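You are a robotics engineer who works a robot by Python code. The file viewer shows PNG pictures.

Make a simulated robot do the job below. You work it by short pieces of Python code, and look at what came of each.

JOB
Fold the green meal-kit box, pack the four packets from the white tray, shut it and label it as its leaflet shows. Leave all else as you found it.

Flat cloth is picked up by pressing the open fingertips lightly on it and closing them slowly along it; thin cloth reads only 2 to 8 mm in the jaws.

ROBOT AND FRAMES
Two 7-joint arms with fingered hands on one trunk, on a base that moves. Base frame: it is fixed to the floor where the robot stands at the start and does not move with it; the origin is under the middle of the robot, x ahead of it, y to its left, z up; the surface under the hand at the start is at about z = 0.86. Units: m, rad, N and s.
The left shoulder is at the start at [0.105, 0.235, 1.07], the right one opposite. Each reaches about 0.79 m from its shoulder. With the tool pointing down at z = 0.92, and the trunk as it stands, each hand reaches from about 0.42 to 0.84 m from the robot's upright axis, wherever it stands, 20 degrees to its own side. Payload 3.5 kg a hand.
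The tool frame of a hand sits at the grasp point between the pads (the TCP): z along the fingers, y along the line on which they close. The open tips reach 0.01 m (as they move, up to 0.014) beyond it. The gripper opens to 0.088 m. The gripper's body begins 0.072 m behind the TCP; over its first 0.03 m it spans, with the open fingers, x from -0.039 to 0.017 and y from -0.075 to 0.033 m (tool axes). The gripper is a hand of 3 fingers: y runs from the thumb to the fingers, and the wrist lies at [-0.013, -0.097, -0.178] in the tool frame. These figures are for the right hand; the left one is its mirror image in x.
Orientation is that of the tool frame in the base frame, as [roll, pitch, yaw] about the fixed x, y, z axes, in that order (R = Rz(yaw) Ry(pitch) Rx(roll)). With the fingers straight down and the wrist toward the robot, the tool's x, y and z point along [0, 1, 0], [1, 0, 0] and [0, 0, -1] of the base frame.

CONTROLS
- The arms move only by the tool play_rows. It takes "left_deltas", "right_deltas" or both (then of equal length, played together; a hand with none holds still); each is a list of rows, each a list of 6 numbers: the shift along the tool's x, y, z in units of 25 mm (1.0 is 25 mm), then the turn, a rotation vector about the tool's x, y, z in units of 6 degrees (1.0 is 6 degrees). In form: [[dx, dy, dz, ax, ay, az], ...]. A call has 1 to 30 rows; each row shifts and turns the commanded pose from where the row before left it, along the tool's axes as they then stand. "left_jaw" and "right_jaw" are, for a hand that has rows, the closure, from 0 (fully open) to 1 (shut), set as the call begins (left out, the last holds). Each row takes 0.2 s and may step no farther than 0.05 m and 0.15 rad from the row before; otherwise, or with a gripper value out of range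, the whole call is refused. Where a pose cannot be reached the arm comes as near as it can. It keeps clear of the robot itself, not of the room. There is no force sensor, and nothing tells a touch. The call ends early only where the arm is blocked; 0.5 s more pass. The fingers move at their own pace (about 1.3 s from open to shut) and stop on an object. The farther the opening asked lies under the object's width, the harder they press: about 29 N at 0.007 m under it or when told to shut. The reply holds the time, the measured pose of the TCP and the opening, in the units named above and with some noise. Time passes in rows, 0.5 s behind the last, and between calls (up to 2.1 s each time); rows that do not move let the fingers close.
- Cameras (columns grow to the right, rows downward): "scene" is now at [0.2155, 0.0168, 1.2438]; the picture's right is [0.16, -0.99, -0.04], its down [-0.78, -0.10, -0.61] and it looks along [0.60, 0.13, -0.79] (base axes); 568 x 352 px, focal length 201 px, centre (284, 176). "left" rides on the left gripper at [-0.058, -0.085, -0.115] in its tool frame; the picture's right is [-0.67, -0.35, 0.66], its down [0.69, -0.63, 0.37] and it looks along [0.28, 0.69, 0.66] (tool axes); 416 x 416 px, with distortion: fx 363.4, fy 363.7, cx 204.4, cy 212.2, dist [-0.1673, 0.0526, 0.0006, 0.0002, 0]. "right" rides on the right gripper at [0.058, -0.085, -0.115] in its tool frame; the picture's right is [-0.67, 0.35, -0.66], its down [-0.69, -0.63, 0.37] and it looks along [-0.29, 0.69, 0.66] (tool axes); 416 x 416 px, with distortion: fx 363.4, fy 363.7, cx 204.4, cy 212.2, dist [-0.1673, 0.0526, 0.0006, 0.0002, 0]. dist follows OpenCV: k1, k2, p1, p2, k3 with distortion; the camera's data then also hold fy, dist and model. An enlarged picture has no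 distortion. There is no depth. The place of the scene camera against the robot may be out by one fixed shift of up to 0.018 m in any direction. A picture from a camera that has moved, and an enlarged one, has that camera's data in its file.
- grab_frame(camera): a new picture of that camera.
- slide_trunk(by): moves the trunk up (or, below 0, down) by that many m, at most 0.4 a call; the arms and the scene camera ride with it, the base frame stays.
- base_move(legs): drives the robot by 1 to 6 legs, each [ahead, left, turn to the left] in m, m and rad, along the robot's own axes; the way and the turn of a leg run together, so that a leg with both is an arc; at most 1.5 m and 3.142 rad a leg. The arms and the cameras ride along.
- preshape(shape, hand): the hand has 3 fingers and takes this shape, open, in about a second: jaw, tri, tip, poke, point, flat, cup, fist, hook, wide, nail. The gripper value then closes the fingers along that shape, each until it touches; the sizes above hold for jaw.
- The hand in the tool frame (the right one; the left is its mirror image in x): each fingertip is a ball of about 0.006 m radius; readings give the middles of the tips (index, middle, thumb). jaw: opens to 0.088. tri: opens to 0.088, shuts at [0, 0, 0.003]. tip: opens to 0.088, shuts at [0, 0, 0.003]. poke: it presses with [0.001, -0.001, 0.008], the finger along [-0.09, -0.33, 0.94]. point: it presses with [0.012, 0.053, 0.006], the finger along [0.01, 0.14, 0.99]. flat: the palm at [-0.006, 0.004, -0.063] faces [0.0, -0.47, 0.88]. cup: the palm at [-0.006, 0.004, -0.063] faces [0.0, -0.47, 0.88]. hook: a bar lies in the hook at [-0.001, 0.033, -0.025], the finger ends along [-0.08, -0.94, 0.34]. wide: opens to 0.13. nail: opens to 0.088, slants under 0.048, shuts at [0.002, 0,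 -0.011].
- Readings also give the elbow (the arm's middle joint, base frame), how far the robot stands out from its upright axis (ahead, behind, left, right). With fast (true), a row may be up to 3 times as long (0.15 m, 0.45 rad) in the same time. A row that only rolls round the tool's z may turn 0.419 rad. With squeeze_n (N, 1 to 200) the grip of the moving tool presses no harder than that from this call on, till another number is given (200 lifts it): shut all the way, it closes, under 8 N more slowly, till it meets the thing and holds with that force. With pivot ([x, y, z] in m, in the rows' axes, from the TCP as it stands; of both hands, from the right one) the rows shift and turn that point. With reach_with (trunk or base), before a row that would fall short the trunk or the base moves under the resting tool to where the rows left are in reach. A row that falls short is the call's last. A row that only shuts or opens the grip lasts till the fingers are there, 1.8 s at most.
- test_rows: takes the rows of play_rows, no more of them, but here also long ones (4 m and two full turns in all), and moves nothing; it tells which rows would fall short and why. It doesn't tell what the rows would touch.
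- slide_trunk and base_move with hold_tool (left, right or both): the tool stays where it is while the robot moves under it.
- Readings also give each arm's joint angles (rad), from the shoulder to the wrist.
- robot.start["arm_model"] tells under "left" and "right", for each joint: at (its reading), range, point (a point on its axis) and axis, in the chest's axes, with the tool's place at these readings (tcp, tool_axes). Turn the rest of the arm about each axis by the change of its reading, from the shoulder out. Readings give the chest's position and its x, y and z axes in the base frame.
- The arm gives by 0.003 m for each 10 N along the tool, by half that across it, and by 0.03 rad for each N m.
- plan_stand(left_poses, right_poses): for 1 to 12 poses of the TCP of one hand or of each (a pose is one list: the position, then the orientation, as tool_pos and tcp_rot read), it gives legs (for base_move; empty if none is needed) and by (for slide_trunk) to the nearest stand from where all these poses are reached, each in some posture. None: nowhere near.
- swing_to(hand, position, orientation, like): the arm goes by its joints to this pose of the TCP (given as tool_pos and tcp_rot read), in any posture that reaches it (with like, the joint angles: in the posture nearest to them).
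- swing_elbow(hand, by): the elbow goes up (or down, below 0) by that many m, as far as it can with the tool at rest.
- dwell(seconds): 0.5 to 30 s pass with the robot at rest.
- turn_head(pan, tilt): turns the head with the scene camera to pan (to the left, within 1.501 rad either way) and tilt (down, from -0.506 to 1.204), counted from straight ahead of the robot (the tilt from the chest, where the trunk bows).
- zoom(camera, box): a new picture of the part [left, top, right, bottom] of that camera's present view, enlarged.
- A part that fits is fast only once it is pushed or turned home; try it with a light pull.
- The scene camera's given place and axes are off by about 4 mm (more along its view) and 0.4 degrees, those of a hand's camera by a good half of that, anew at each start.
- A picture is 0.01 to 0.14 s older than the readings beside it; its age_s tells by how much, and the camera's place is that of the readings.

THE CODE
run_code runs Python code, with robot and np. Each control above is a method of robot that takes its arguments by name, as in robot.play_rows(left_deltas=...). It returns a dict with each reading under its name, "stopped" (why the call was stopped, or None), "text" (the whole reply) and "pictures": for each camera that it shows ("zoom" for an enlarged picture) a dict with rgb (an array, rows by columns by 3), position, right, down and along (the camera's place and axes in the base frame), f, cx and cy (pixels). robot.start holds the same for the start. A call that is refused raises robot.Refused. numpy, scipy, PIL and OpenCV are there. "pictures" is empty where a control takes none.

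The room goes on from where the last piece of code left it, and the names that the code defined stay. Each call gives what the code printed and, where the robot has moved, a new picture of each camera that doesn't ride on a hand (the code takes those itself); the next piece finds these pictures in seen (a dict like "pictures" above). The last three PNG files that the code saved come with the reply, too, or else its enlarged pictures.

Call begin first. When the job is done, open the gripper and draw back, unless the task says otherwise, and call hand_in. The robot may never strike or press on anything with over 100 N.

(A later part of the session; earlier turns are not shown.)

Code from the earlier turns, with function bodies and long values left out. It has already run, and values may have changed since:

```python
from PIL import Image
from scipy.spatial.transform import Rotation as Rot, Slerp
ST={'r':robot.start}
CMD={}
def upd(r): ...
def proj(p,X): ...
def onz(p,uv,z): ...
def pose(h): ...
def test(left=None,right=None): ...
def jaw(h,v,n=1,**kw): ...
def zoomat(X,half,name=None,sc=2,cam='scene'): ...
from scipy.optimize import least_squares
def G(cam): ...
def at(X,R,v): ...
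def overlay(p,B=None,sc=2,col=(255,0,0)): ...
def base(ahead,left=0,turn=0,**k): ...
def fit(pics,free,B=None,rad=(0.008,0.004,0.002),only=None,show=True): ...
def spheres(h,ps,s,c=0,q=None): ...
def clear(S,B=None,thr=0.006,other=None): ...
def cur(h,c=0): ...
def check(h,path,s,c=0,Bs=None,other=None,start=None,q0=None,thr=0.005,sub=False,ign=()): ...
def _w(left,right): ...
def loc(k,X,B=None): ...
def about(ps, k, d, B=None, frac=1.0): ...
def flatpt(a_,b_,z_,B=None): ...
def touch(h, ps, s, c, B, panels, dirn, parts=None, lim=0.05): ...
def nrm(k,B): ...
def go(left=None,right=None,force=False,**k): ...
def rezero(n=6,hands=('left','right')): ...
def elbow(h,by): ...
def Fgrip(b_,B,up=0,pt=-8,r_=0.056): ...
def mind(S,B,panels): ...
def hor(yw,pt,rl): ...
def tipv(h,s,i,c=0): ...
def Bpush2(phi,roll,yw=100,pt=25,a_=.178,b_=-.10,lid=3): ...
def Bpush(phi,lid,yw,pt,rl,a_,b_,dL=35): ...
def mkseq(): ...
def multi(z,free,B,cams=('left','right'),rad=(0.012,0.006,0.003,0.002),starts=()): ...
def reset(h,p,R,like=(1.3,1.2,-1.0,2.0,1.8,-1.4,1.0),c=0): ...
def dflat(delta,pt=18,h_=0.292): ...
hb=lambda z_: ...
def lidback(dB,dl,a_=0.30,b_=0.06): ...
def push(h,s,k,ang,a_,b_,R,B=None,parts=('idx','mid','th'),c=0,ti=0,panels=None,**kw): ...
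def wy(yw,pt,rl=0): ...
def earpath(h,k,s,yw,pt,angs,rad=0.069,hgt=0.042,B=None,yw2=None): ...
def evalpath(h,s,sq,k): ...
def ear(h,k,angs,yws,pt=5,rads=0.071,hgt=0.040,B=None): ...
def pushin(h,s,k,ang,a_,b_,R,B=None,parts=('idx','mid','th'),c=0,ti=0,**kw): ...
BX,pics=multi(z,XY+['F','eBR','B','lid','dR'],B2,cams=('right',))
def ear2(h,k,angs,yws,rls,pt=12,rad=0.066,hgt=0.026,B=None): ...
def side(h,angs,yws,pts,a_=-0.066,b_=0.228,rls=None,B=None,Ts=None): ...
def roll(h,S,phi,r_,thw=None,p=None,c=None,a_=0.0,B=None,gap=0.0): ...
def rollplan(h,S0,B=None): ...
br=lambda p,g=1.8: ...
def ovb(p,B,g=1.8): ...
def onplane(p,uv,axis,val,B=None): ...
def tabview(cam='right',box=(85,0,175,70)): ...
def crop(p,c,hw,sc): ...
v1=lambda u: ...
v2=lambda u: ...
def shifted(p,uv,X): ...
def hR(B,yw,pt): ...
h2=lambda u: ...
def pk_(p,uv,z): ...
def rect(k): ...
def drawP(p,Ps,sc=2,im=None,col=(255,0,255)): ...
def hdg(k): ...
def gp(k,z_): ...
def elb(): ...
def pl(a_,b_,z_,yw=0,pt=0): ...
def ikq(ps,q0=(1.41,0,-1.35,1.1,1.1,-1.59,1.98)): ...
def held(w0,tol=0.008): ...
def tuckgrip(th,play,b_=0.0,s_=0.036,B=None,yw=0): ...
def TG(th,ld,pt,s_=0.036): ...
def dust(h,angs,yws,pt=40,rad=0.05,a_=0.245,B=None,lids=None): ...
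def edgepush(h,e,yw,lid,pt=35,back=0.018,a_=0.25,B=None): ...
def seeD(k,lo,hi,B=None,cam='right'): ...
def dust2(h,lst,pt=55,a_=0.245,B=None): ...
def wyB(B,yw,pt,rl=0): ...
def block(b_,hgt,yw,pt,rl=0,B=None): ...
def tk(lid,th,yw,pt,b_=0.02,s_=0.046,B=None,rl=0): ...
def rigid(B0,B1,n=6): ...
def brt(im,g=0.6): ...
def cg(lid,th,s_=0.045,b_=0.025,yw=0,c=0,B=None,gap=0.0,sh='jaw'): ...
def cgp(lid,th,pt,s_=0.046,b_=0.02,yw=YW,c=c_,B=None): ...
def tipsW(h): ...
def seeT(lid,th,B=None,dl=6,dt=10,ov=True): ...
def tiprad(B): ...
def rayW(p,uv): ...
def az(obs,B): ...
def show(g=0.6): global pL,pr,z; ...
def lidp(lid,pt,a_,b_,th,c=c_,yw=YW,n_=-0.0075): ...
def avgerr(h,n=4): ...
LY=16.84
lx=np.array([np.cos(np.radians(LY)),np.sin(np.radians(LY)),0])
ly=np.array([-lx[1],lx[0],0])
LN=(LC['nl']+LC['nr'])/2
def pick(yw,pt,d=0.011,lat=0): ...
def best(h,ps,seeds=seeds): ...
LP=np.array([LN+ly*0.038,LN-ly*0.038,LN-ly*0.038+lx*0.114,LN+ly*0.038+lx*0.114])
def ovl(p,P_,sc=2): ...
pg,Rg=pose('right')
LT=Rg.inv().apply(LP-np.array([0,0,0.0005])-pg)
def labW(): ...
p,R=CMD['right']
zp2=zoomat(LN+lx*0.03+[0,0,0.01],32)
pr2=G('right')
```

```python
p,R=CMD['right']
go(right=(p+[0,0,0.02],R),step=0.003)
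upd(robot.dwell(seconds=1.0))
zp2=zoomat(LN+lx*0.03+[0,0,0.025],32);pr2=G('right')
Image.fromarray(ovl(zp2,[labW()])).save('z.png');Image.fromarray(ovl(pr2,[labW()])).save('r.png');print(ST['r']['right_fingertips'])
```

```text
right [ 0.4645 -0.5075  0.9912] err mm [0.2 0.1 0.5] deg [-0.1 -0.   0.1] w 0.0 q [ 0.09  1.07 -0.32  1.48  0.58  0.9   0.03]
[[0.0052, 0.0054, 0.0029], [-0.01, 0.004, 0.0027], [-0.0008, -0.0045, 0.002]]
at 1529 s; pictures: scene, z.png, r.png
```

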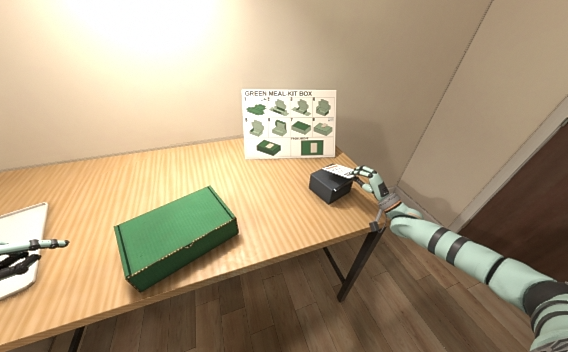

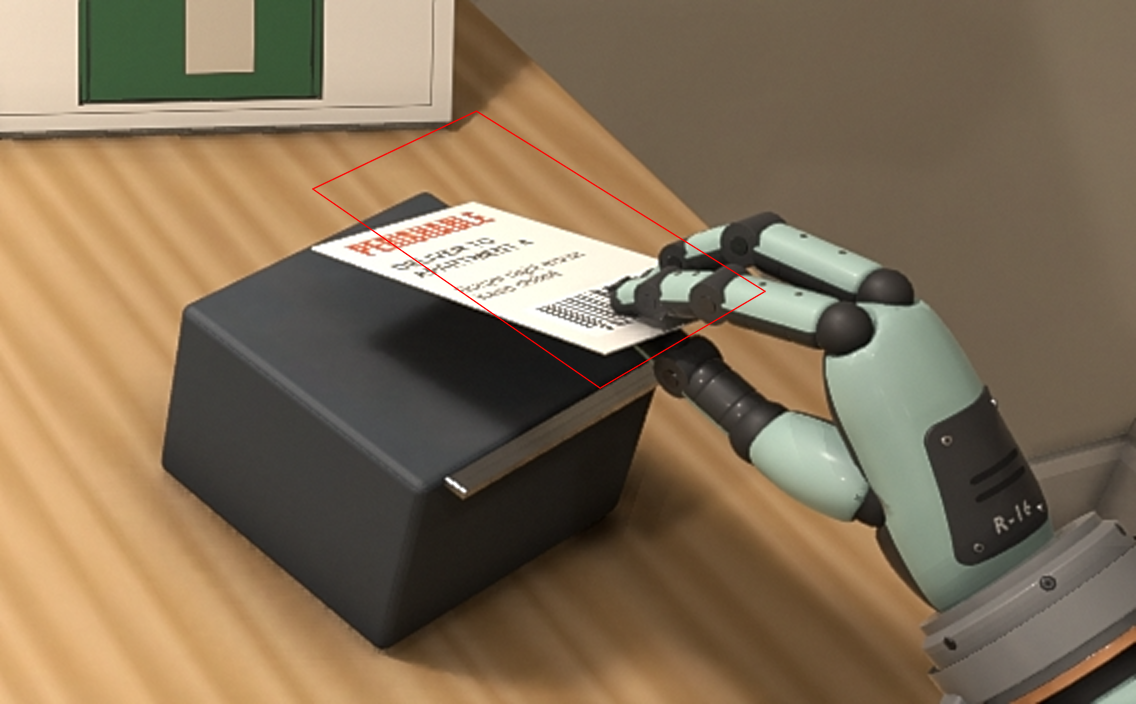

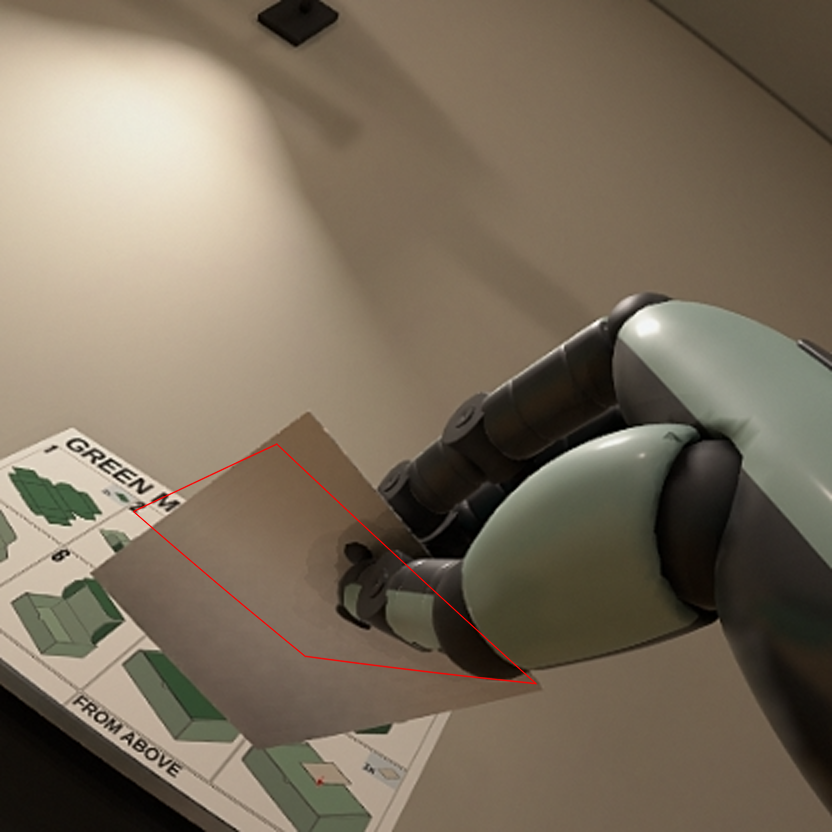

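```python
LL=np.array([[-0.057,0.038,0],[-0.057,-0.038,0],[0.057,-0.038,0],[0.057,0.038,0]]);LI={'nl':0,'nr':1,'fr':2,'fl':3}
def labfit(obs,c0,R0):
    def rs(x):
        V=c0+x[:3]*0.001+(Rot.from_rotvec(x[3:]*0.01)*R0).apply(LL)
        return np.concatenate([(proj(p,V[LI[k]])[0]-np.array(uv)/2)/p['f']*np.linalg.norm(V[LI[k]]-p['position'])*1000 for p,d in obs for k,uv in d.items()])
    o=least_squares(rs,np.zeros(6));c=c0+o.x[:3]*0.001;R=Rot.from_rotvec(o.x[3:]*0.01)*R0
    print('label',c.round(4),'rpy',R.as_euler('xyz',degrees=True).round(1),'rms mm',np.sqrt((o.fun**2).mean()).round(2));return c,R
lc,lR=labfit([(pr2,dict(nl=(309,411),nr=(541,688),fr=(256,749),fl=(91,571))),(zp2,dict(fl=(312,247),fr=(473,202),nl=(604,353)))],labW().mean(0),Rot.from_euler('xyz',[8,18,LY],degrees=True))
pg,Rg=pose('right');LTc=Rg.inv().apply(lc-pg);LTR=Rg.inv()*lR;LT=LTc+LTR.apply(LL)
print('tips in label frame',lR.inv().apply(tipsW('right')-lc).round(4))
z=zoomat([BX['x'],BX['y'],0.92],62);Bn=fit([z,G('left')],['x','y','yaw'],BX,only=['base','F','B','SL','SR','TL','TR']);Image.fromarray(overlay(z,Bn)).save('z.png')
```

```text
label [ 0.5075 -0.4964  0.9802] rpy [ 8.9 16.6 16.3] rms mm 0.19
tips in label frame [[-0.043   0.0073  0.0022]
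 [-0.043  -0.008   0.0033]
 [-0.0433 -0.0003 -0.0066]]
fit {'x': 0.4934, 'y': 0.0309, 'yaw': 19.4} n 110 med 0.43
at 1529 s; pictures: z.png
```

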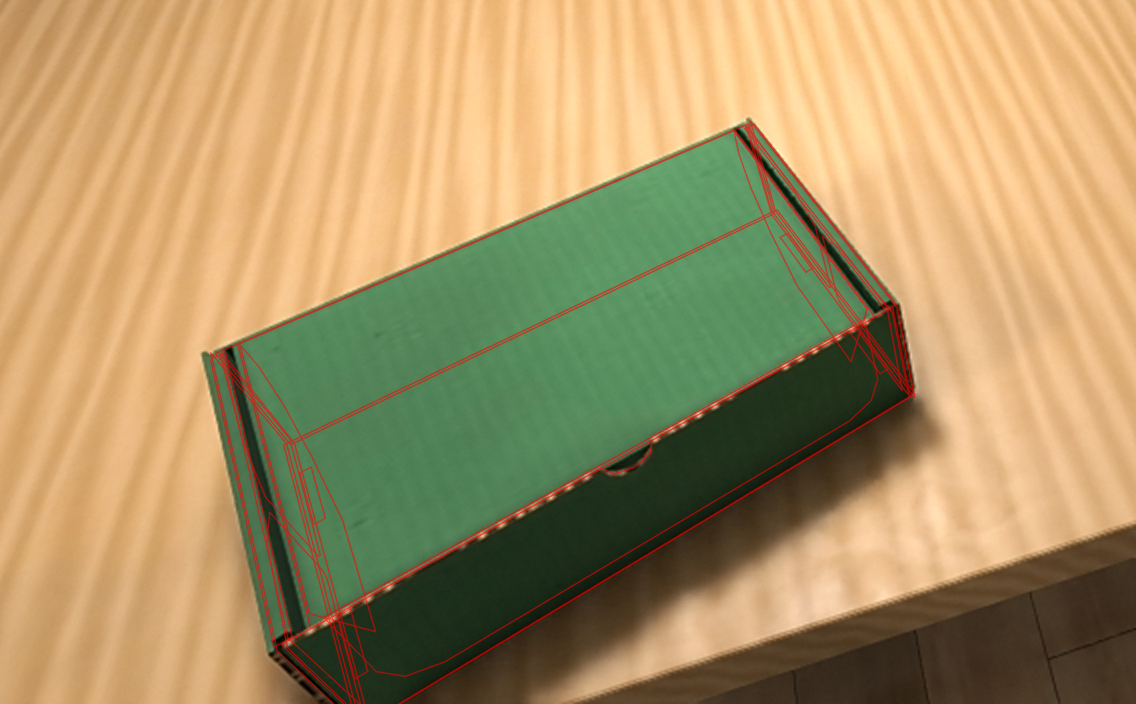

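```python
BX.update({k:Bn[k] for k in('x','y','yaw')})
ex=Rot.from_euler('z',BX['yaw'],degrees=True).apply([1,0,0]);ey=np.array([-ex[1],ex[0],0])
LA,LB=-0.0007,-0.0202
def labpose(tau,up=0,da=0,db=0,dy=0):
    # label pose with its far edge on its line on the lid
    R=Rot.from_euler('xyz',[0,tau,BX['yaw']+dy],degrees=True);far=flatpt(LA+0.057+da,LB+db,0.9387+up,BX);return far-R.apply([0.057,0,0]),R
def hand4(c,R): Rh=R*LTR.inv();return c-Rh.apply(LTc),Rh
for tau in (15,17,19):
    ps=hand4(*labpose(tau));print(tau,ps[0],clear(spheres('right',ps,'jaw',1.0),BX,0.012))
p,R=CMD['right'];hv=hand4(*labpose(17,0.045))
P=[(p+[-0.01,0.03,0.035],R),(np.array([0.46,-0.30,1.03]),R),(np.array([0.455,-0.15,1.025]),hv[1]),hv]
q=check('right',P+[hand4(*labpose(17))],'jaw',1.0,BX,other=cur('left'),sub=True,thr=0.015);print(q)
print(test(None,P+[hand4(*labpose(17))]))
pin=at(flatpt(LA+0.057-0.012,LB,0.9387+0.0037+0.0065,BX),wy(-80,12),tipv('left','point',0))
ql=check('left',[(pin[0]+[0,0.03,0.06],pin[1]),pin],'point',0,BX,other=spheres('right',hand4(*labpose(17)),'jaw',1.0,q),sub=True,thr=0.02);print(ql)
print(test([(pin[0]+[0,0.03,0.06],pin[1]),pin],None))
```

```text
15 [ 0.4588 -0.0015  0.9629] {'th1:F': 1, 'th2:F': 4, 'th1:lid': 6, 'th2:lid': 6, 'th3:lid': 9, 'th1:tuck': 7, 'th2:tuck': 8}
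17 [ 0.4597 -0.0012  0.9664] {'th1:F': 6, 'th2:F': 9, 'th1:lid': 10, 'th2:lid': 11, 'th1:tuck': 11}
19 [ 0.4606 -0.0008  0.9698] {'th1:F': 11}
r 0 ok m 0.84 q4 1.67 {}
r 1 ok m 0.56 q4 1.95 {}
r 2 ok m 0.59 q4 1.92 {}
r 3 ok m 0.22 q4 1.62 {}
r 4 ok m 0.30 q4 1.49 {'th1:F': 6, 'th2:F': 9, 'th1:lid': 10, 'th2:lid': 11, 'th3:lid': 13, 'th1:tuck': 11, 'th2:tuck': 13}
[ 0.2967 -0.0976 -0.5499  1.4851  0.5006  0.3762 -0.8809]
every row is in reach
right fingertips at the last pose, as now bent (base frame): [[0.575, 0.06, 0.97], [0.576, 0.045, 0.971], [0.572, 0.053, 0.963]]
l 0 ok m 0.89 q4 1.37 {}
l 1 ok m 1.01 q4 1.32 {'idx2:lid': 18, 'idx3:lid': 5, 'mid1:lid': 20, 'mid2:lid': 19, 'mid3:lid': 19}
[ 0.9083  0.7552 -0.6316  1.3249  1.848  -1.1423 -0.3644]
every row is in reach
left fingertips at the last pose, as now bent (base frame): [[0.657, 0.057, 0.947], [0.662, 0.128, 0.982], [0.647, 0.087, 0.963]]
at 1529 s; pictures: scene
```

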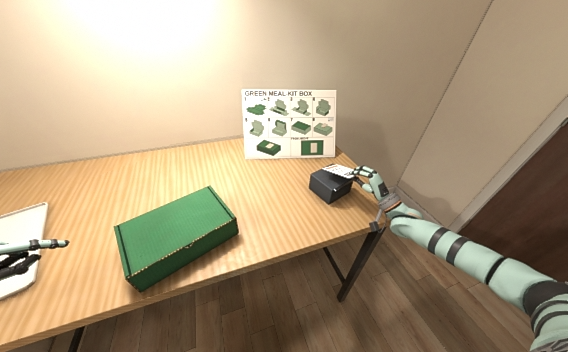

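```python
go(right=P[:2],step=0.012,rstep=0.04)
base(0,0.10)
upd(robot.turn_head(pan=0.0,tilt=0.65))
P2=[(np.array([0.455,-0.12,1.025]),hv[1]),hv]
q=check('right',P2+[hand4(*labpose(17))],'jaw',1.0,BX,other=cur('left'),sub=True,thr=0.005);print(q)
pr2=G('right');Image.fromarray(ovl(pr2,[labW()])).save('r.png')
print(test(None,P2+[hand4(*labpose(17))]))
```

```text
right [ 0.4617 -0.2995  1.0318] err mm [1.7 0.5 1.8] deg [-0.3  0.1  0.1] w 0.0 q [ 0.09  0.51 -0.18  1.96  0.83  0.21 -0.45]
base at [-0.0609  0.0222] -0.003 None
r 0 ok m 0.57 q4 1.95 {}
r 1 ok m 0.49 q4 1.81 {}
r 2 ok m 0.57 q4 1.68 {}
[ 0.2292  0.1665 -0.5084  1.6786  0.5662  0.333  -0.7204]
every row is in reach
right fingertips at the last pose, as now bent (base frame): [[0.576, 0.061, 0.97], [0.576, 0.046, 0.971], [0.573, 0.054, 0.961]]
at 1538 s; pictures: scene, r.png
```

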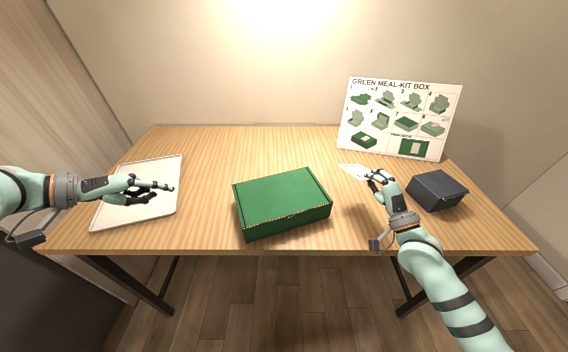

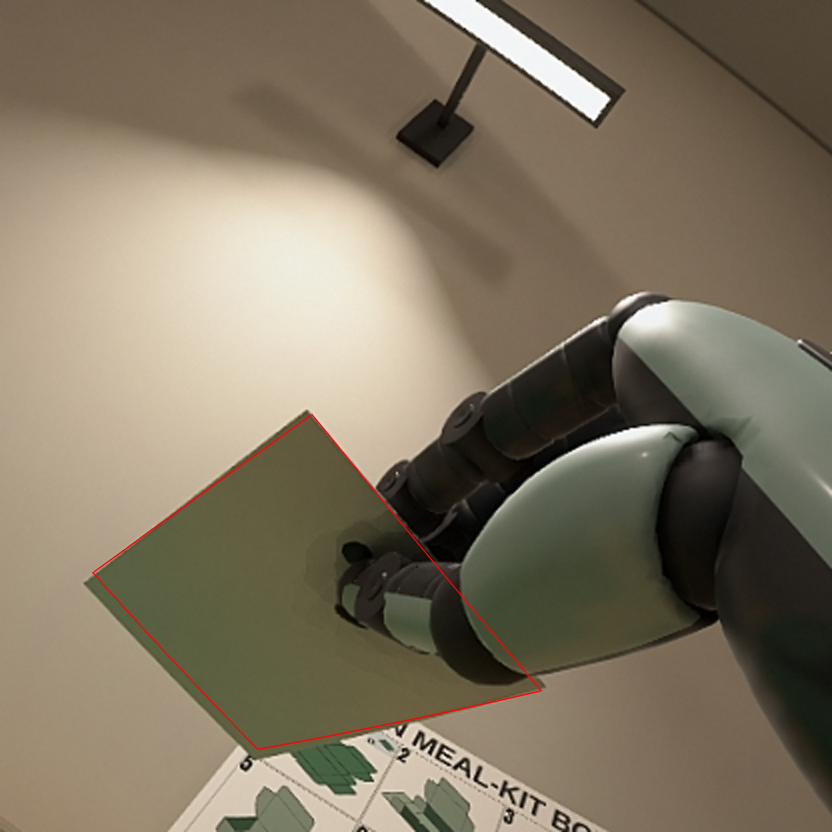

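```python
go(right=P2,step=0.012,rstep=0.04)
pin=at(flatpt(LA+0.057-0.012,LB,0.9387+0.0037+0.0065,BX),wy(-80,12),tipv('left','point',0))
prepin=(pin[0]+ey*0.06+[0,0,0.055],pin[1])
check('left',[prepin],'point',0,BX,other=cur('right',1),sub=True,thr=0.03)
go(left=prepin,step=0.02)
z=zoomat([BX['x'],BX['y'],0.94],45);pr2=G('right');pL=G('left')
Bn=fit([z,pL,pr2],['x','y','yaw'],BX,only=['base','F','B','SL','SR','TL','TR'])
def tgt(B=None): B=B or BX;return np.array([flatpt(LA+v[0],LB+v[1],0.937+v[0]*0.025,B) for v in LL])
Image.fromarray(ovl(z,[labW(),tgt(Bn)])).save('z.png');Image.fromarray(ovl(pr2,[labW()])).save('r.png');Image.fromarray(ovl(pL,[labW(),tgt(Bn)])).save('l.png')
```

```text
right [ 0.463  -0.0002  1.0101] err mm [ 3.4  1.  -1.3] deg [ 0.2 -0.1 -0.2] w 0.0 q [ 0.21  0.08 -0.42  1.82  0.57  0.12 -0.68]
l 0 ok m 1.00 q4 1.51 {}
left [0.5025 0.1337 0.9916] err mm [-4.  -1.2 -0.1] deg [-0.   0.2 -0.2] w 0.0 q [ 0.97  0.8  -0.66  1.55  1.77 -1.18 -0.06]
fit {'x': 0.4942, 'y': 0.0309, 'yaw': 20.5} n 68 med 0.35
at 1545 s; pictures: scene, z.png, r.png, l.png
```

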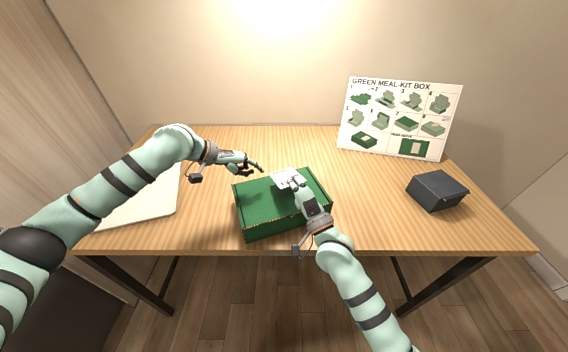

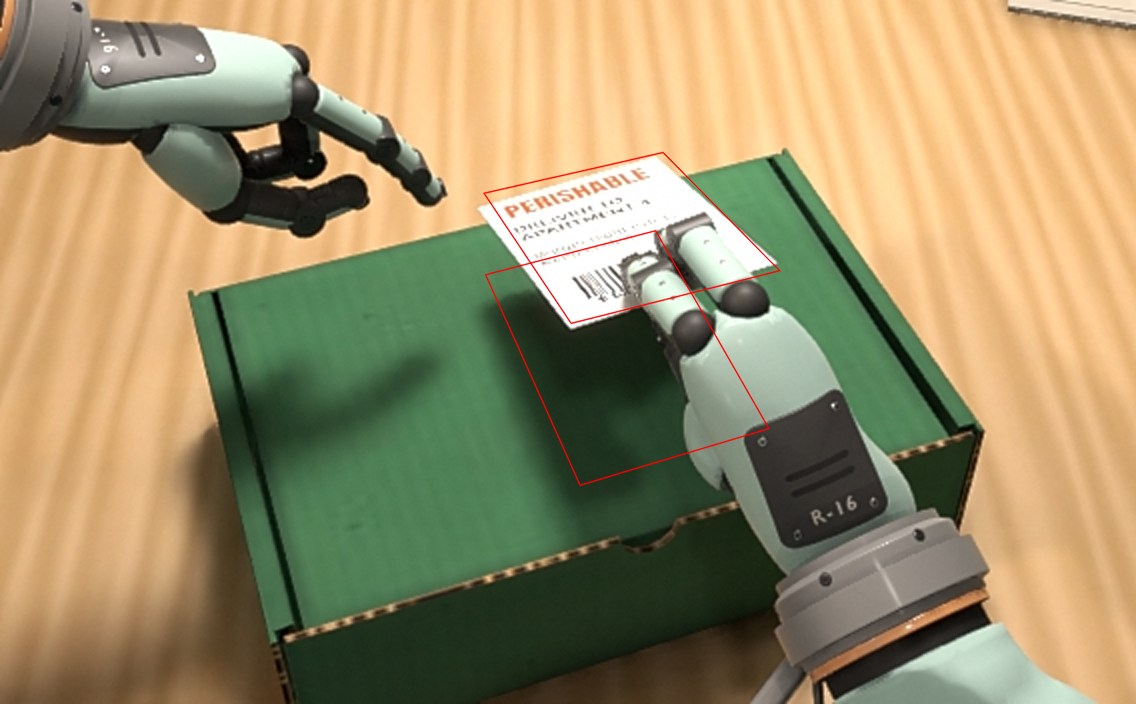

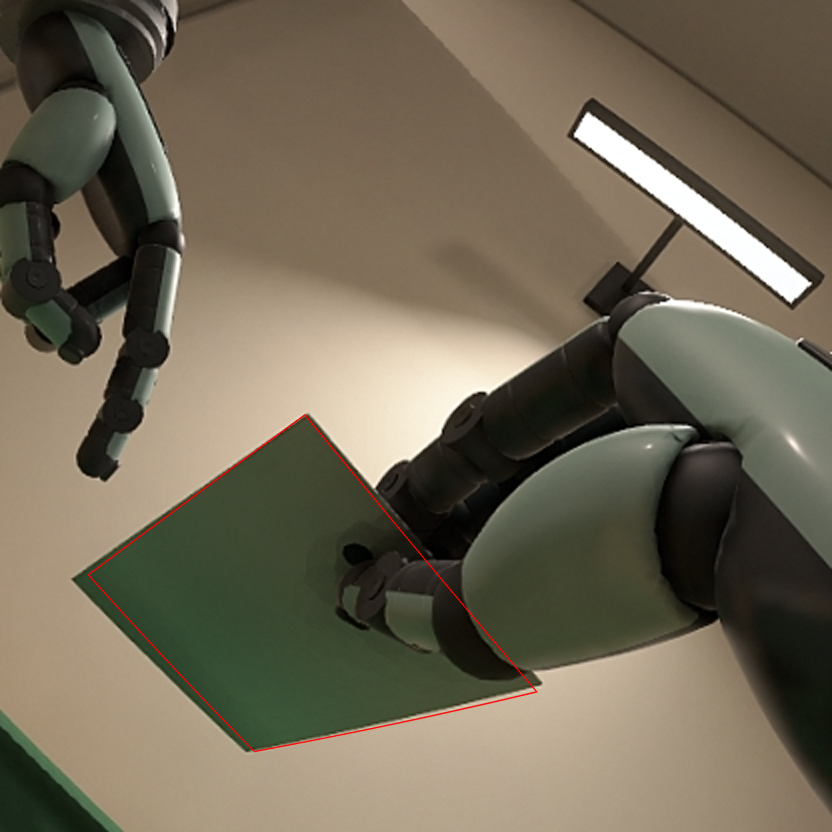

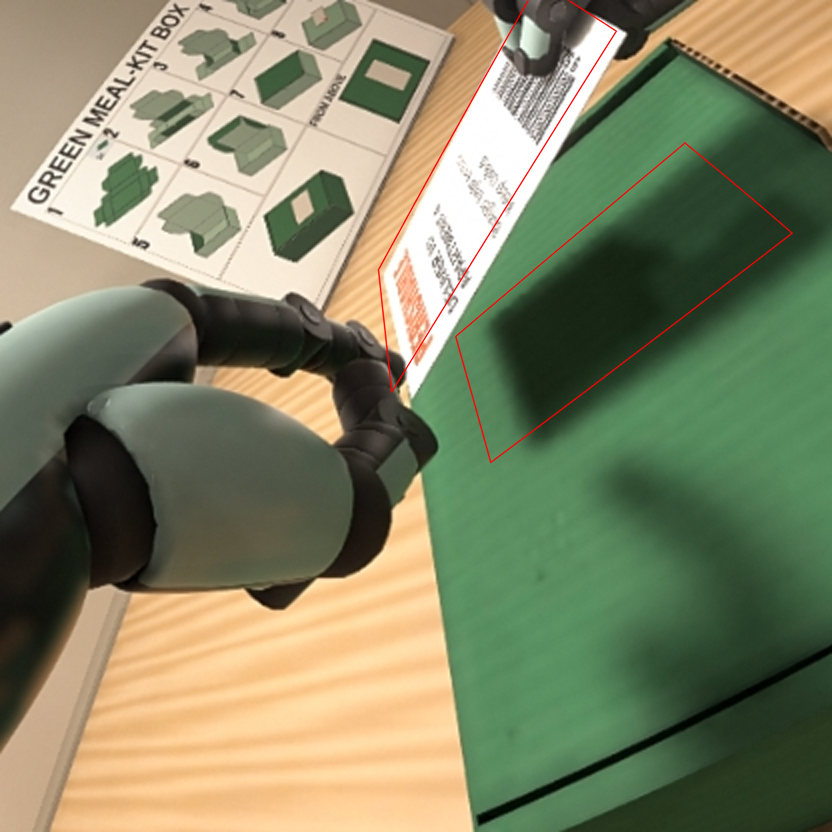

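```python
lc,lR=labfit([(pr2,dict(nl=(306,414),nr=(542,683),fr=(247,751),fl=(72,579))),(z,dict(fl=(478,209),fr=(657,156),nl=(570,329),nr=(777,263))),(pL,dict(fl=(410,400),nl=(627,33)))],lc*0+labW().mean(0),Rot.from_euler('xyz',[0,18,19],degrees=True))
pg,Rg=pose('right');LTc=Rg.inv().apply(lc-pg);LTR=Rg.inv()*lR;LT=LTc+LTR.apply(LL)
print('tips in label frame',lR.inv().apply(tipsW('right')-lc).round(4))
C=np.array([onz(z,np.array(uv)/2,0.940) for uv in ((188,292),(786,150),(984,430),(270,640))]);print(C.round(4),C.mean(0))
d=(C[0]-C[1])+(C[3]-C[2]);d2=(C[0]-C[3])+(C[1]-C[2]);print(np.degrees(np.arctan2(d[1],d[0]))-90,np.degrees(np.arctan2(d2[1],d2[0])),np.linalg.norm(d)/2,np.linalg.norm(d2)/2)
print('notch',onz(z,np.array((617,540))/2,0.938),onz(z,np.array((676,521))/2,0.938))
```

```text
label [0.5019 0.013  0.9976] rpy [-2.7 18.9 20.4] rms mm 0.47
tips in label frame [[-0.0425  0.0064  0.0025]
 [-0.0424 -0.0081  0.0012]
 [-0.0429 -0.001  -0.0074]]
[[ 0.5294  0.1881  0.94  ]
 [ 0.6189 -0.0642  0.94  ]
 [ 0.4559 -0.1237  0.94  ]
 [ 0.3666  0.1298  0.94  ]] [0.4927 0.0325 0.94  ]
19.47604951263932 19.872875368113675 0.2682276060713847 0.17319495036950058
notch [0.4079 0.0142 0.938 ] [ 0.416  -0.0069  0.938 ]
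at 1545 s; pictures: none, as the robot has not moved
```

```python
BX.update(x=0.4928,y=0.0324,yaw=19.6);ex=Rot.from_euler('z',BX['yaw'],degrees=True).apply([1,0,0]);ey=np.array([-ex[1],ex[0],0])
rezero(4)
ps=hand4(*labpose(19,0.006));print(ps[0],clear(spheres('right',ps,'jaw',1.0),BX,0.015))
go(right=ps,step=0.006,rstep=0.03)
def see3():
    global z,pr2,pL
    z=zoomat([BX['x'],BX['y'],0.94],45);pr2=G('right');pL=G('left')
    Image.fromarray(ovl(z,[tgt()])).save('z.png');Image.fromarray(ovl(pr2,[labW()])).save('r.png');Image.fromarray(ovl(pL,[tgt()])).save('l.png')
see3()
```

```text
left offset [-4.2  0.   0.1]
right offset [ 1.2 -0.1 -1.5]
[0.4608 0.0002 0.9755] {'th1:F': 15}
right [0.4605 0.0005 0.9768] err mm [-0.3  0.3  1.3] deg [-0.5  0.1  0.4] w 0.0 q [ 0.19  0.09 -0.46  1.72  0.52  0.26 -0.69]
at 1549 s; pictures: scene, z.png, r.png, l.png
```

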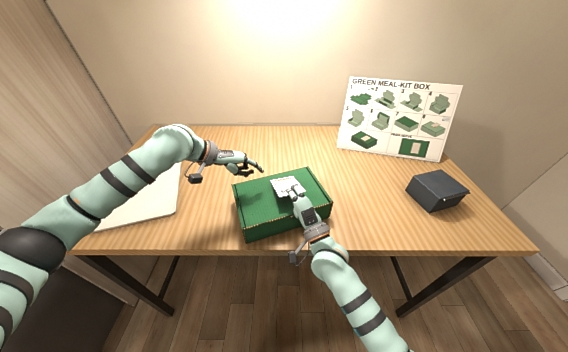

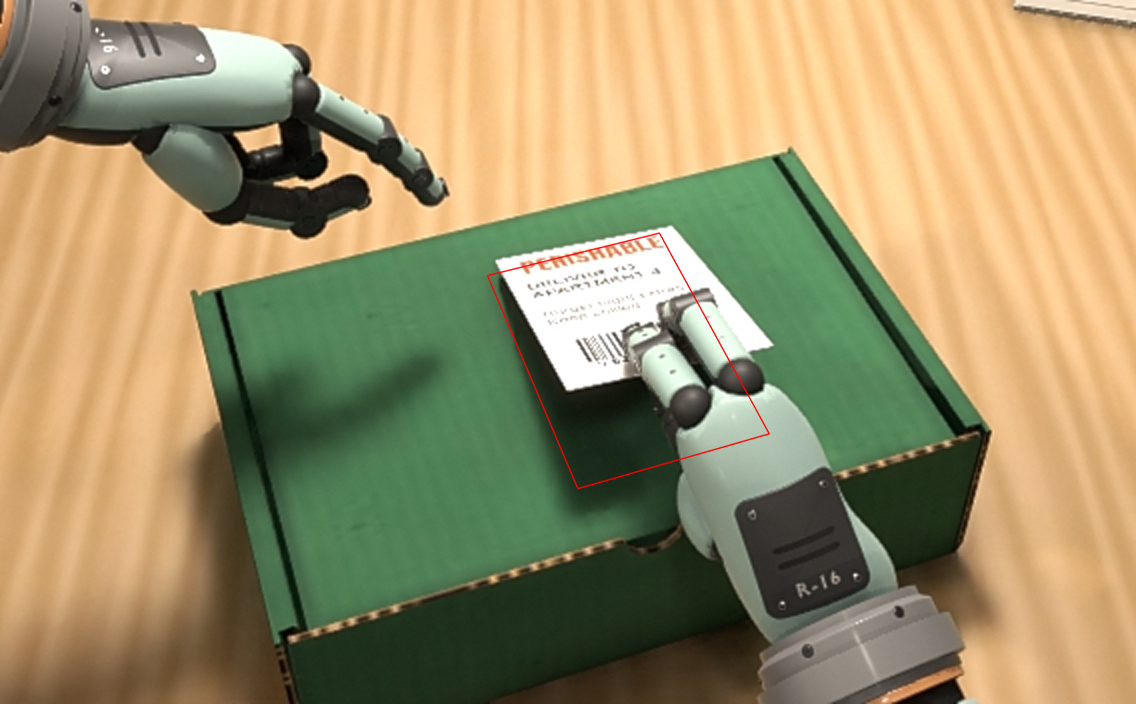

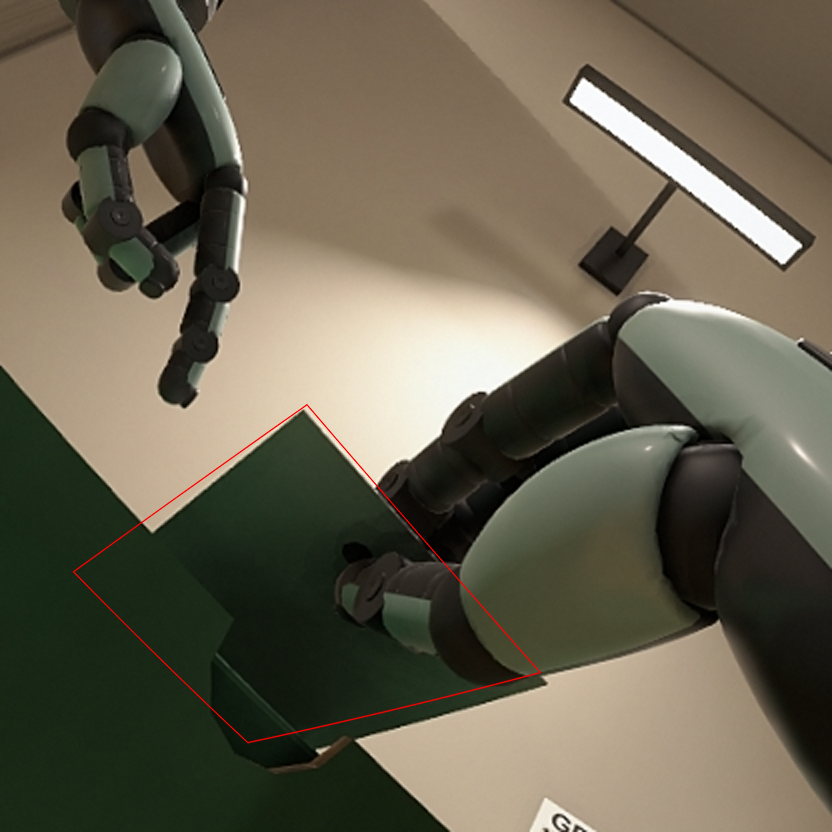

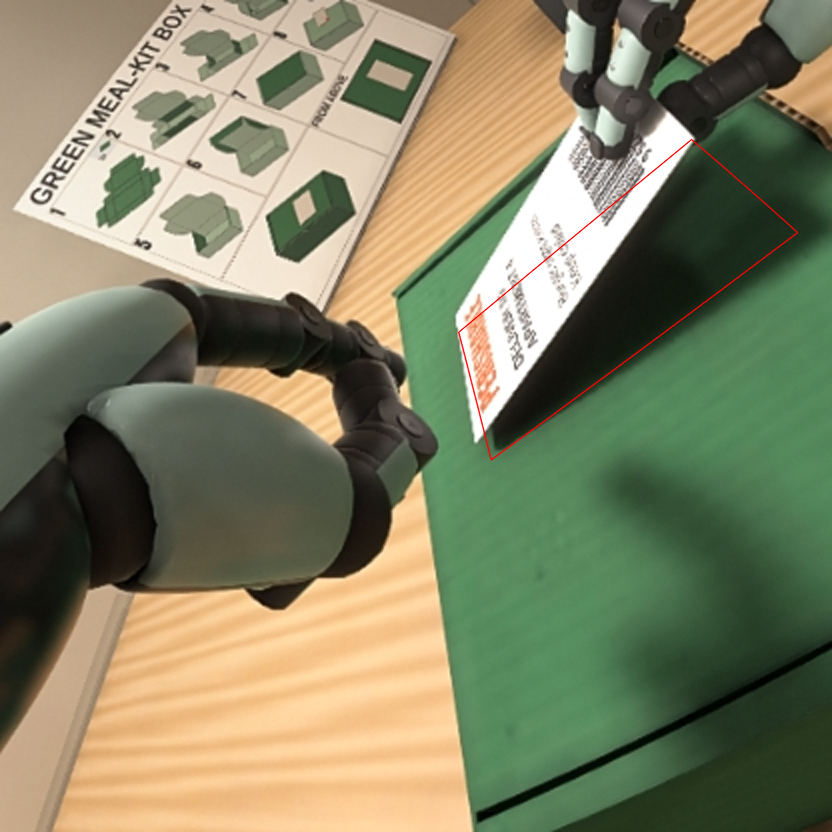

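```python
lc,lR=labfit([(pr2,dict(nl=(303,410),nr=(547,684))),(z,dict(fl=(495,259),fr=(673,226),nl=(566,391),nr=(774,346))),(pL,dict(fl=(476,443),fr=(455,321),nl=(696,141)))],labW().mean(0),Rot.from_euler('xyz',[0,19,19],degrees=True))
Qb=Rot.from_euler('z',BX['yaw'],degrees=True)
print('corners in box frame',Qb.inv().apply(lc+lR.apply(LL)-[BX['x'],BX['y'],0]).round(4))
C=np.array([onz(z,np.array(uv)/2,0.940) for uv in ((191,292),(791,149),(990,430),(274,642))]);print(Qb.inv().apply(C-[BX['x'],BX['y'],0]).round(4))
pg,Rg=pose('right');print('tips in label frame',lR.inv().apply(tipsW('right')-lc).round(4))
```

```text
label [0.5019 0.0122 0.9622] rpy [ 1.  19.  17.1] rms mm 0.81
corners in box frame [[-0.0501  0.0182  0.9814]
 [-0.0539 -0.0577  0.9801]
 [ 0.0538 -0.0624  0.9429]
 [ 0.0575  0.0135  0.9442]]
[[ 0.0863  0.1343  0.94  ]
 [ 0.0863 -0.1331  0.94  ]
 [-0.087  -0.1345  0.94  ]
 [-0.0868  0.134   0.94  ]]
tips in label frame [[-0.0432  0.0071  0.0046]
 [-0.0435 -0.0075  0.0039]
 [-0.0437  0.0005 -0.0054]]
at 1549 s; pictures: none, as the robot has not moved
```

```python
pc_,Rc_=CMD['right'];LTc=Rc_.inv().apply(lc-pc_);LTR=Rc_.inv()*lR;LT=LTc+LTR.apply(LL)
go(right=hand4(*labpose(19,0.004)),step=0.003,rstep=0.02)
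go(right=hand4(*labpose(18,-0.001)),step=0.002,rstep=0.02)
see3()
```

```text
right [0.4608 0.0012 0.9771] err mm [-0.4  0.8  2.5] deg [ 0.1  0.1 -0.1] w 0.0 q [ 0.22  0.14 -0.48  1.72  0.54  0.27 -0.65]
right [0.4619 0.0026 0.9699] err mm [1.1 2.4 2. ] deg [-0.4  0.2 -0. ] w 0.0 q [ 0.23  0.16 -0.5   1.68  0.52  0.34 -0.65]
at 1551 s; pictures: scene, z.png, r.png, l.png
```

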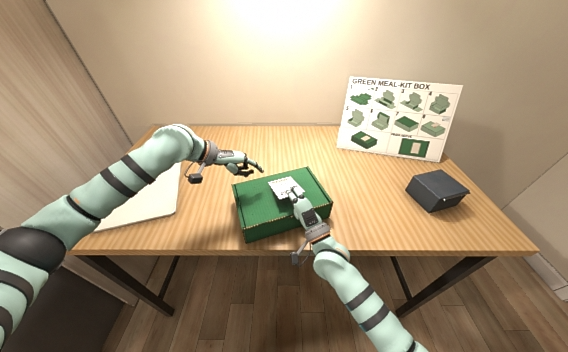

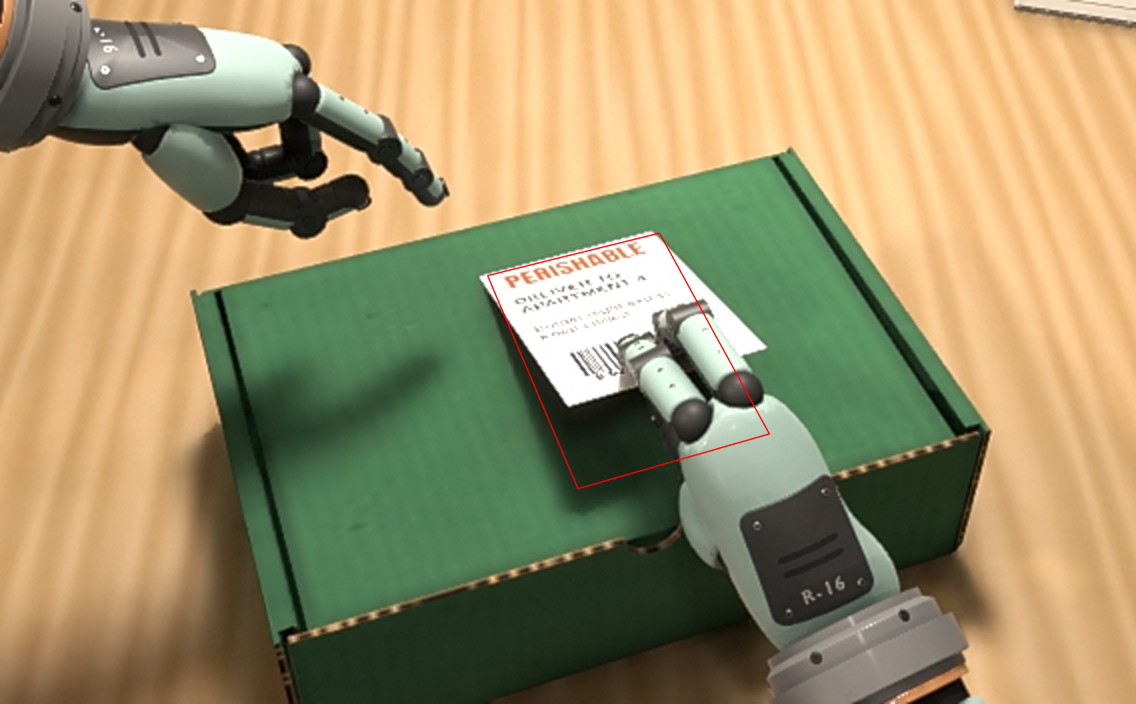

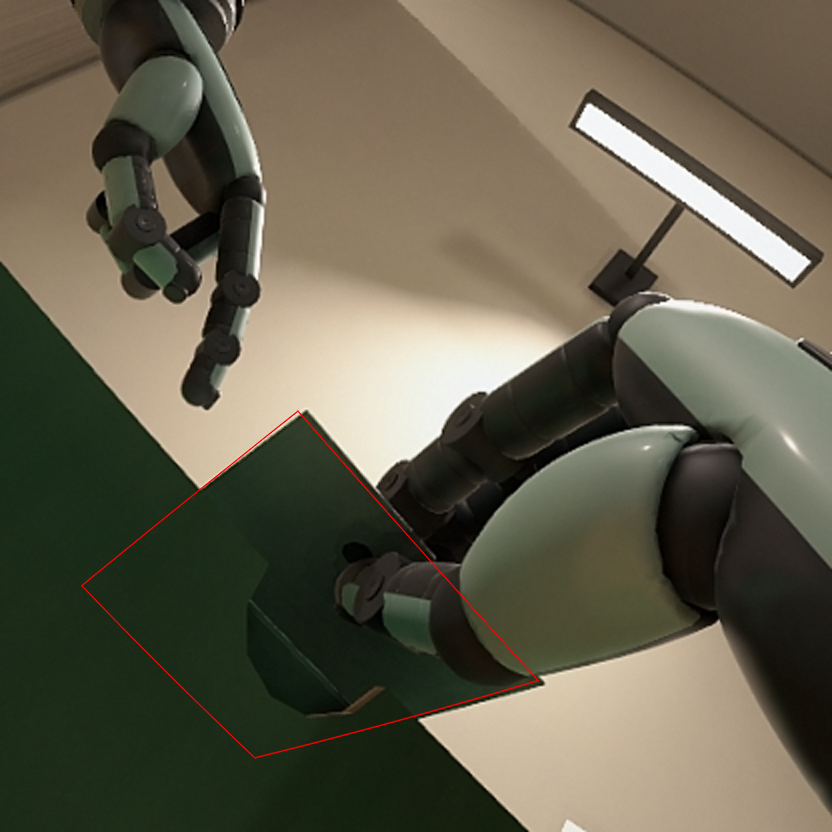

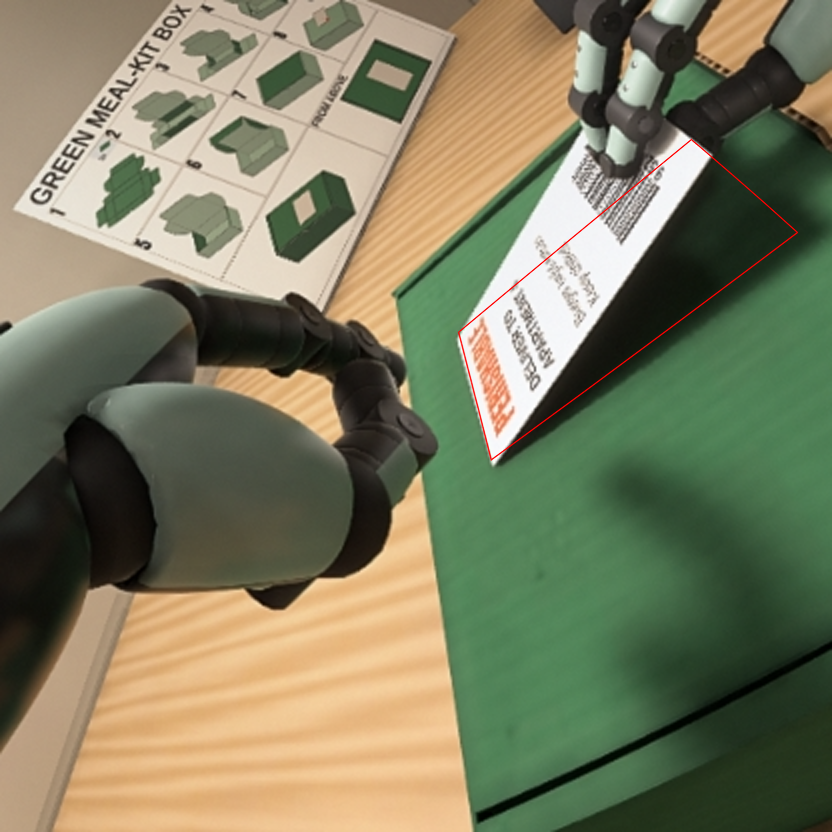

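```python
pv_=np.array([-0.001,-0.0005,0.003])
p,R=CMD['right'];X0=p+R.apply(pv_)-ey*0.0022;print(R.apply([0,0,1]),np.degrees(np.arcsin(-R.apply([0,0,1])[2])))
def low(tau,dp,X0=X0,R=R):
    X=X0+ex*0.1005*(np.cos(np.radians(18))-np.cos(np.radians(tau)))+[0,0,0.1005*(np.sin(np.radians(tau))-np.sin(np.radians(18)))]
    return at(X,Rot.from_rotvec(ey*np.radians(dp))*R,pv_)
for tau,dp in ((18,0),(15,4),(13,7),(11.5,10),(10,13)):
    ps=low(tau,dp);print(tau,dp,ps[0],clear(spheres('right',(ps[0]+[0,0,0.0015],ps[1]),'jaw',1.0),BX,0.012),clear(spheres('right',(ps[0]+[0,0,0.0015],ps[1]),'jaw',0.92),BX,0.004))
go(right=[low(18,0),low(15,4),low(13,7)],step=0.002,rstep=0.025)
see3()
```

```text
[ 0.905   0.365  -0.2186] 12.627411189081903
18 0 [ 0.4615 -0.0018  0.9679] {'th1:F': 8, 'th2:F': 11, 'th1:lid': 12} {}
15 4 [ 0.4602 -0.0023  0.963 ] {'th1:F': 7, 'th2:F': 9, 'th1:lid': 11, 'th2:lid': 11, 'th3:lid': 12, 'th1:tuck': 12} {}
13 7 [ 0.4594 -0.0026  0.9598] {'th1:F': 6, 'th2:F': 8, 'th1:lid': 11, 'th2:lid': 8, 'th3:lid': 9, 'th1:tuck': 12, 'th2:tuck': 11} {}
11.5 10 [ 0.459  -0.0027  0.9573] {'th1:F': 7, 'th2:F': 7, 'th1:lid': 12, 'th2:lid': 7, 'th3:lid': 8, 'th2:tuck': 11} {}
10 13 [ 0.4586 -0.0029  0.9549] {'th1:F': 7, 'th2:F': 7, 'th2:lid': 5, 'th3:lid': 6, 'th2:tuck': 10} {'th2:lid': 3, 'th3:lid': 4}
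right [ 0.459  -0.001   0.9611] err mm [-0.4  1.6  1.3] deg [-0.1 -0.2  0. ] w 0.0 q [ 0.18  0.1  -0.44  1.75  0.58  0.12 -0.64]
at 1553 s; pictures: scene, z.png, r.png, l.png
```

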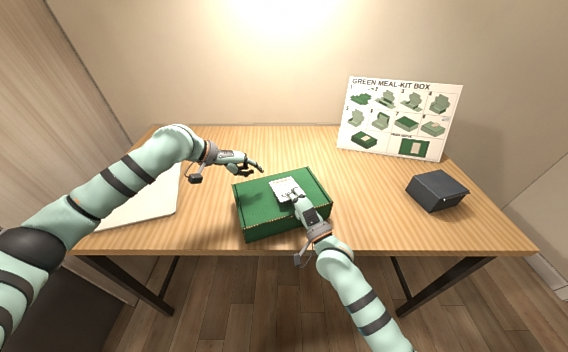

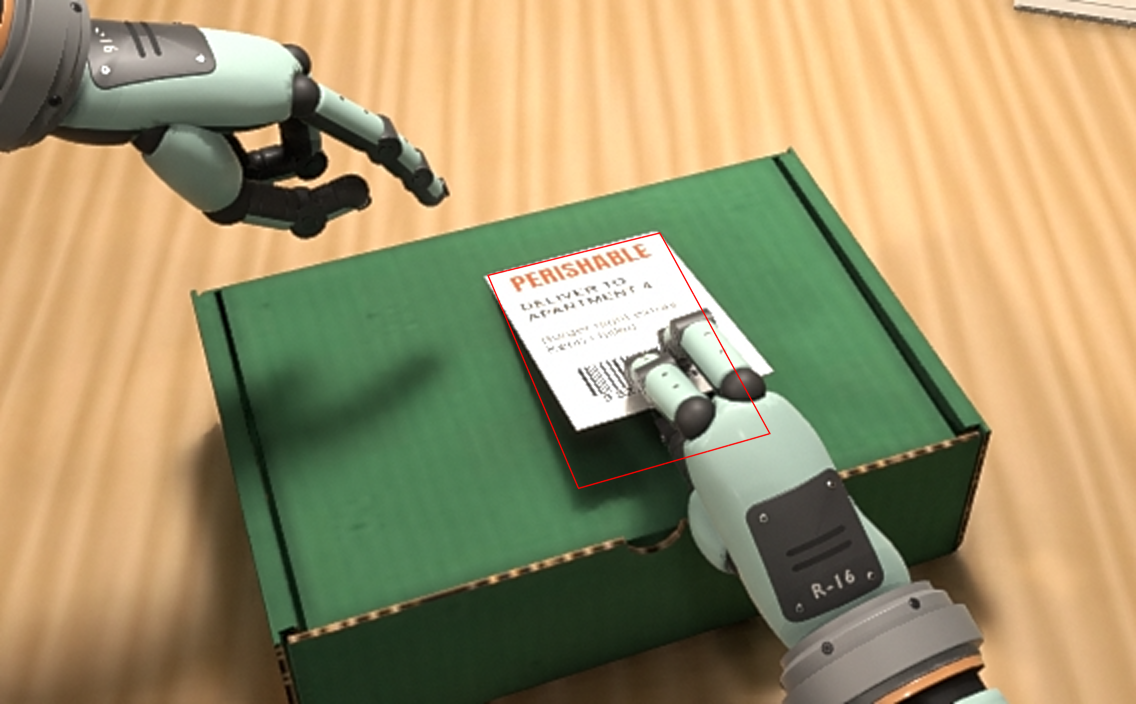

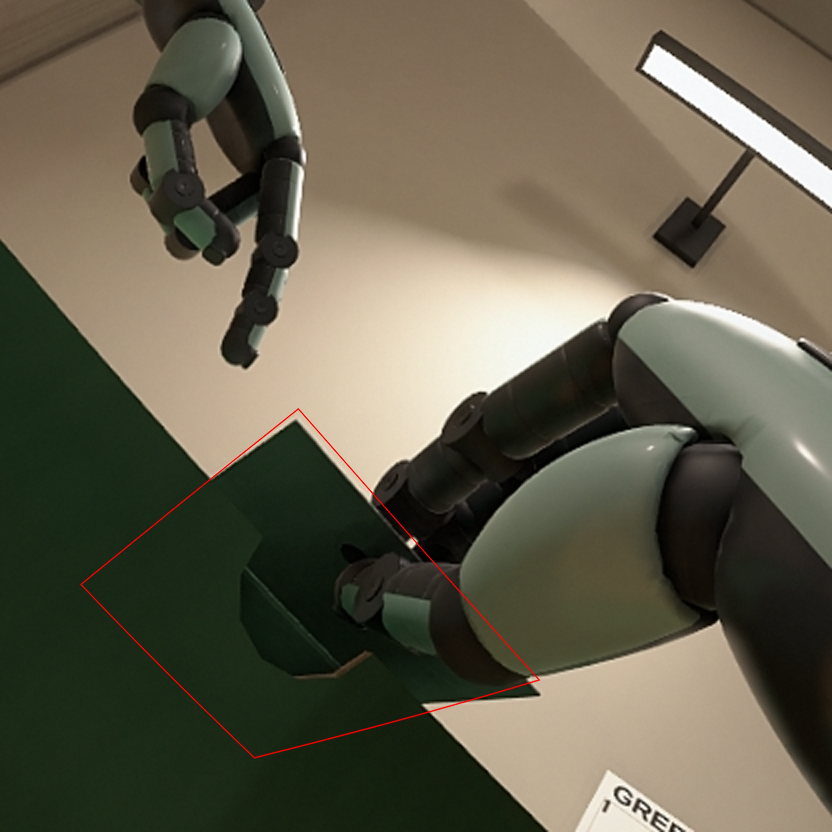

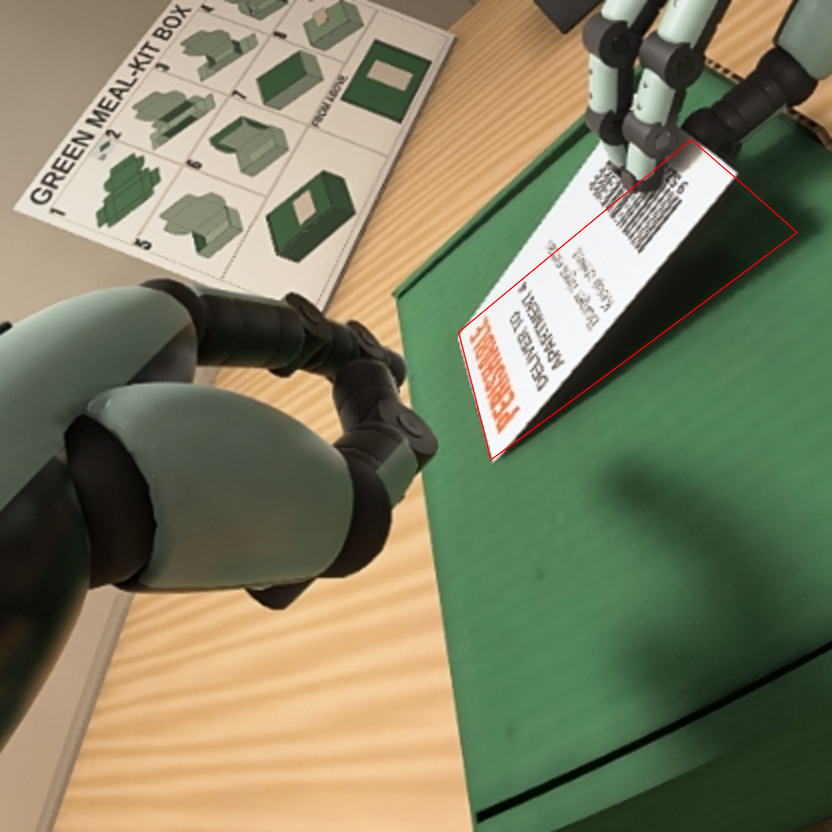

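```python
go(right=[low(11.5,10),low(10,13)],step=0.002,rstep=0.025)
tv=np.array(ST['r']['left_fingertips'][0]);print(tv,tipv('left','point',0))
def pinp(z_,a_=LA+0.057-0.011,b_=LB,yw=-80,pt=8): return at(flatpt(a_,b_,z_,BX),wy(yw,pt),tipv('left','point',0))
check('left',[pinp(0.975),pinp(0.952)],'point',0,BX,other=cur('right',1),sub=True,thr=0.015)
go(left=[pinp(0.975),pinp(0.953)],step=0.008)
print(avgerr('left',3),Qb.inv().apply(tipsW('left')[0]-[BX['x'],BX['y'],0]))
see3()
```

```text
right [ 0.459  -0.0017  0.957 ] err mm [0.4 1.1 2.1] deg [-0.3 -0.   0.1] w 0.0 q [ 0.14  0.02 -0.36  1.81  0.61 -0.12 -0.61]
[-0.0124  0.0529  0.0004] [-0.012  0.054 -0.001]
l 0 ok m 1.01 q4 1.34 {}
l 1 ok m 0.99 q4 1.31 {'idx3:lid': 8}
left [0.5299 0.0806 0.9473] err mm [ 3.5 -0.3  2.8] deg [-0.1 -0.2  0.3] w 0.0 q [ 1.05  0.6  -0.76  1.32  1.63 -1.14 -0.08]
[ 5.3 -0.3  2. ] [ 0.0499 -0.0214  0.9536]
at 1559 s; pictures: scene, z.png, r.png, l.png
```

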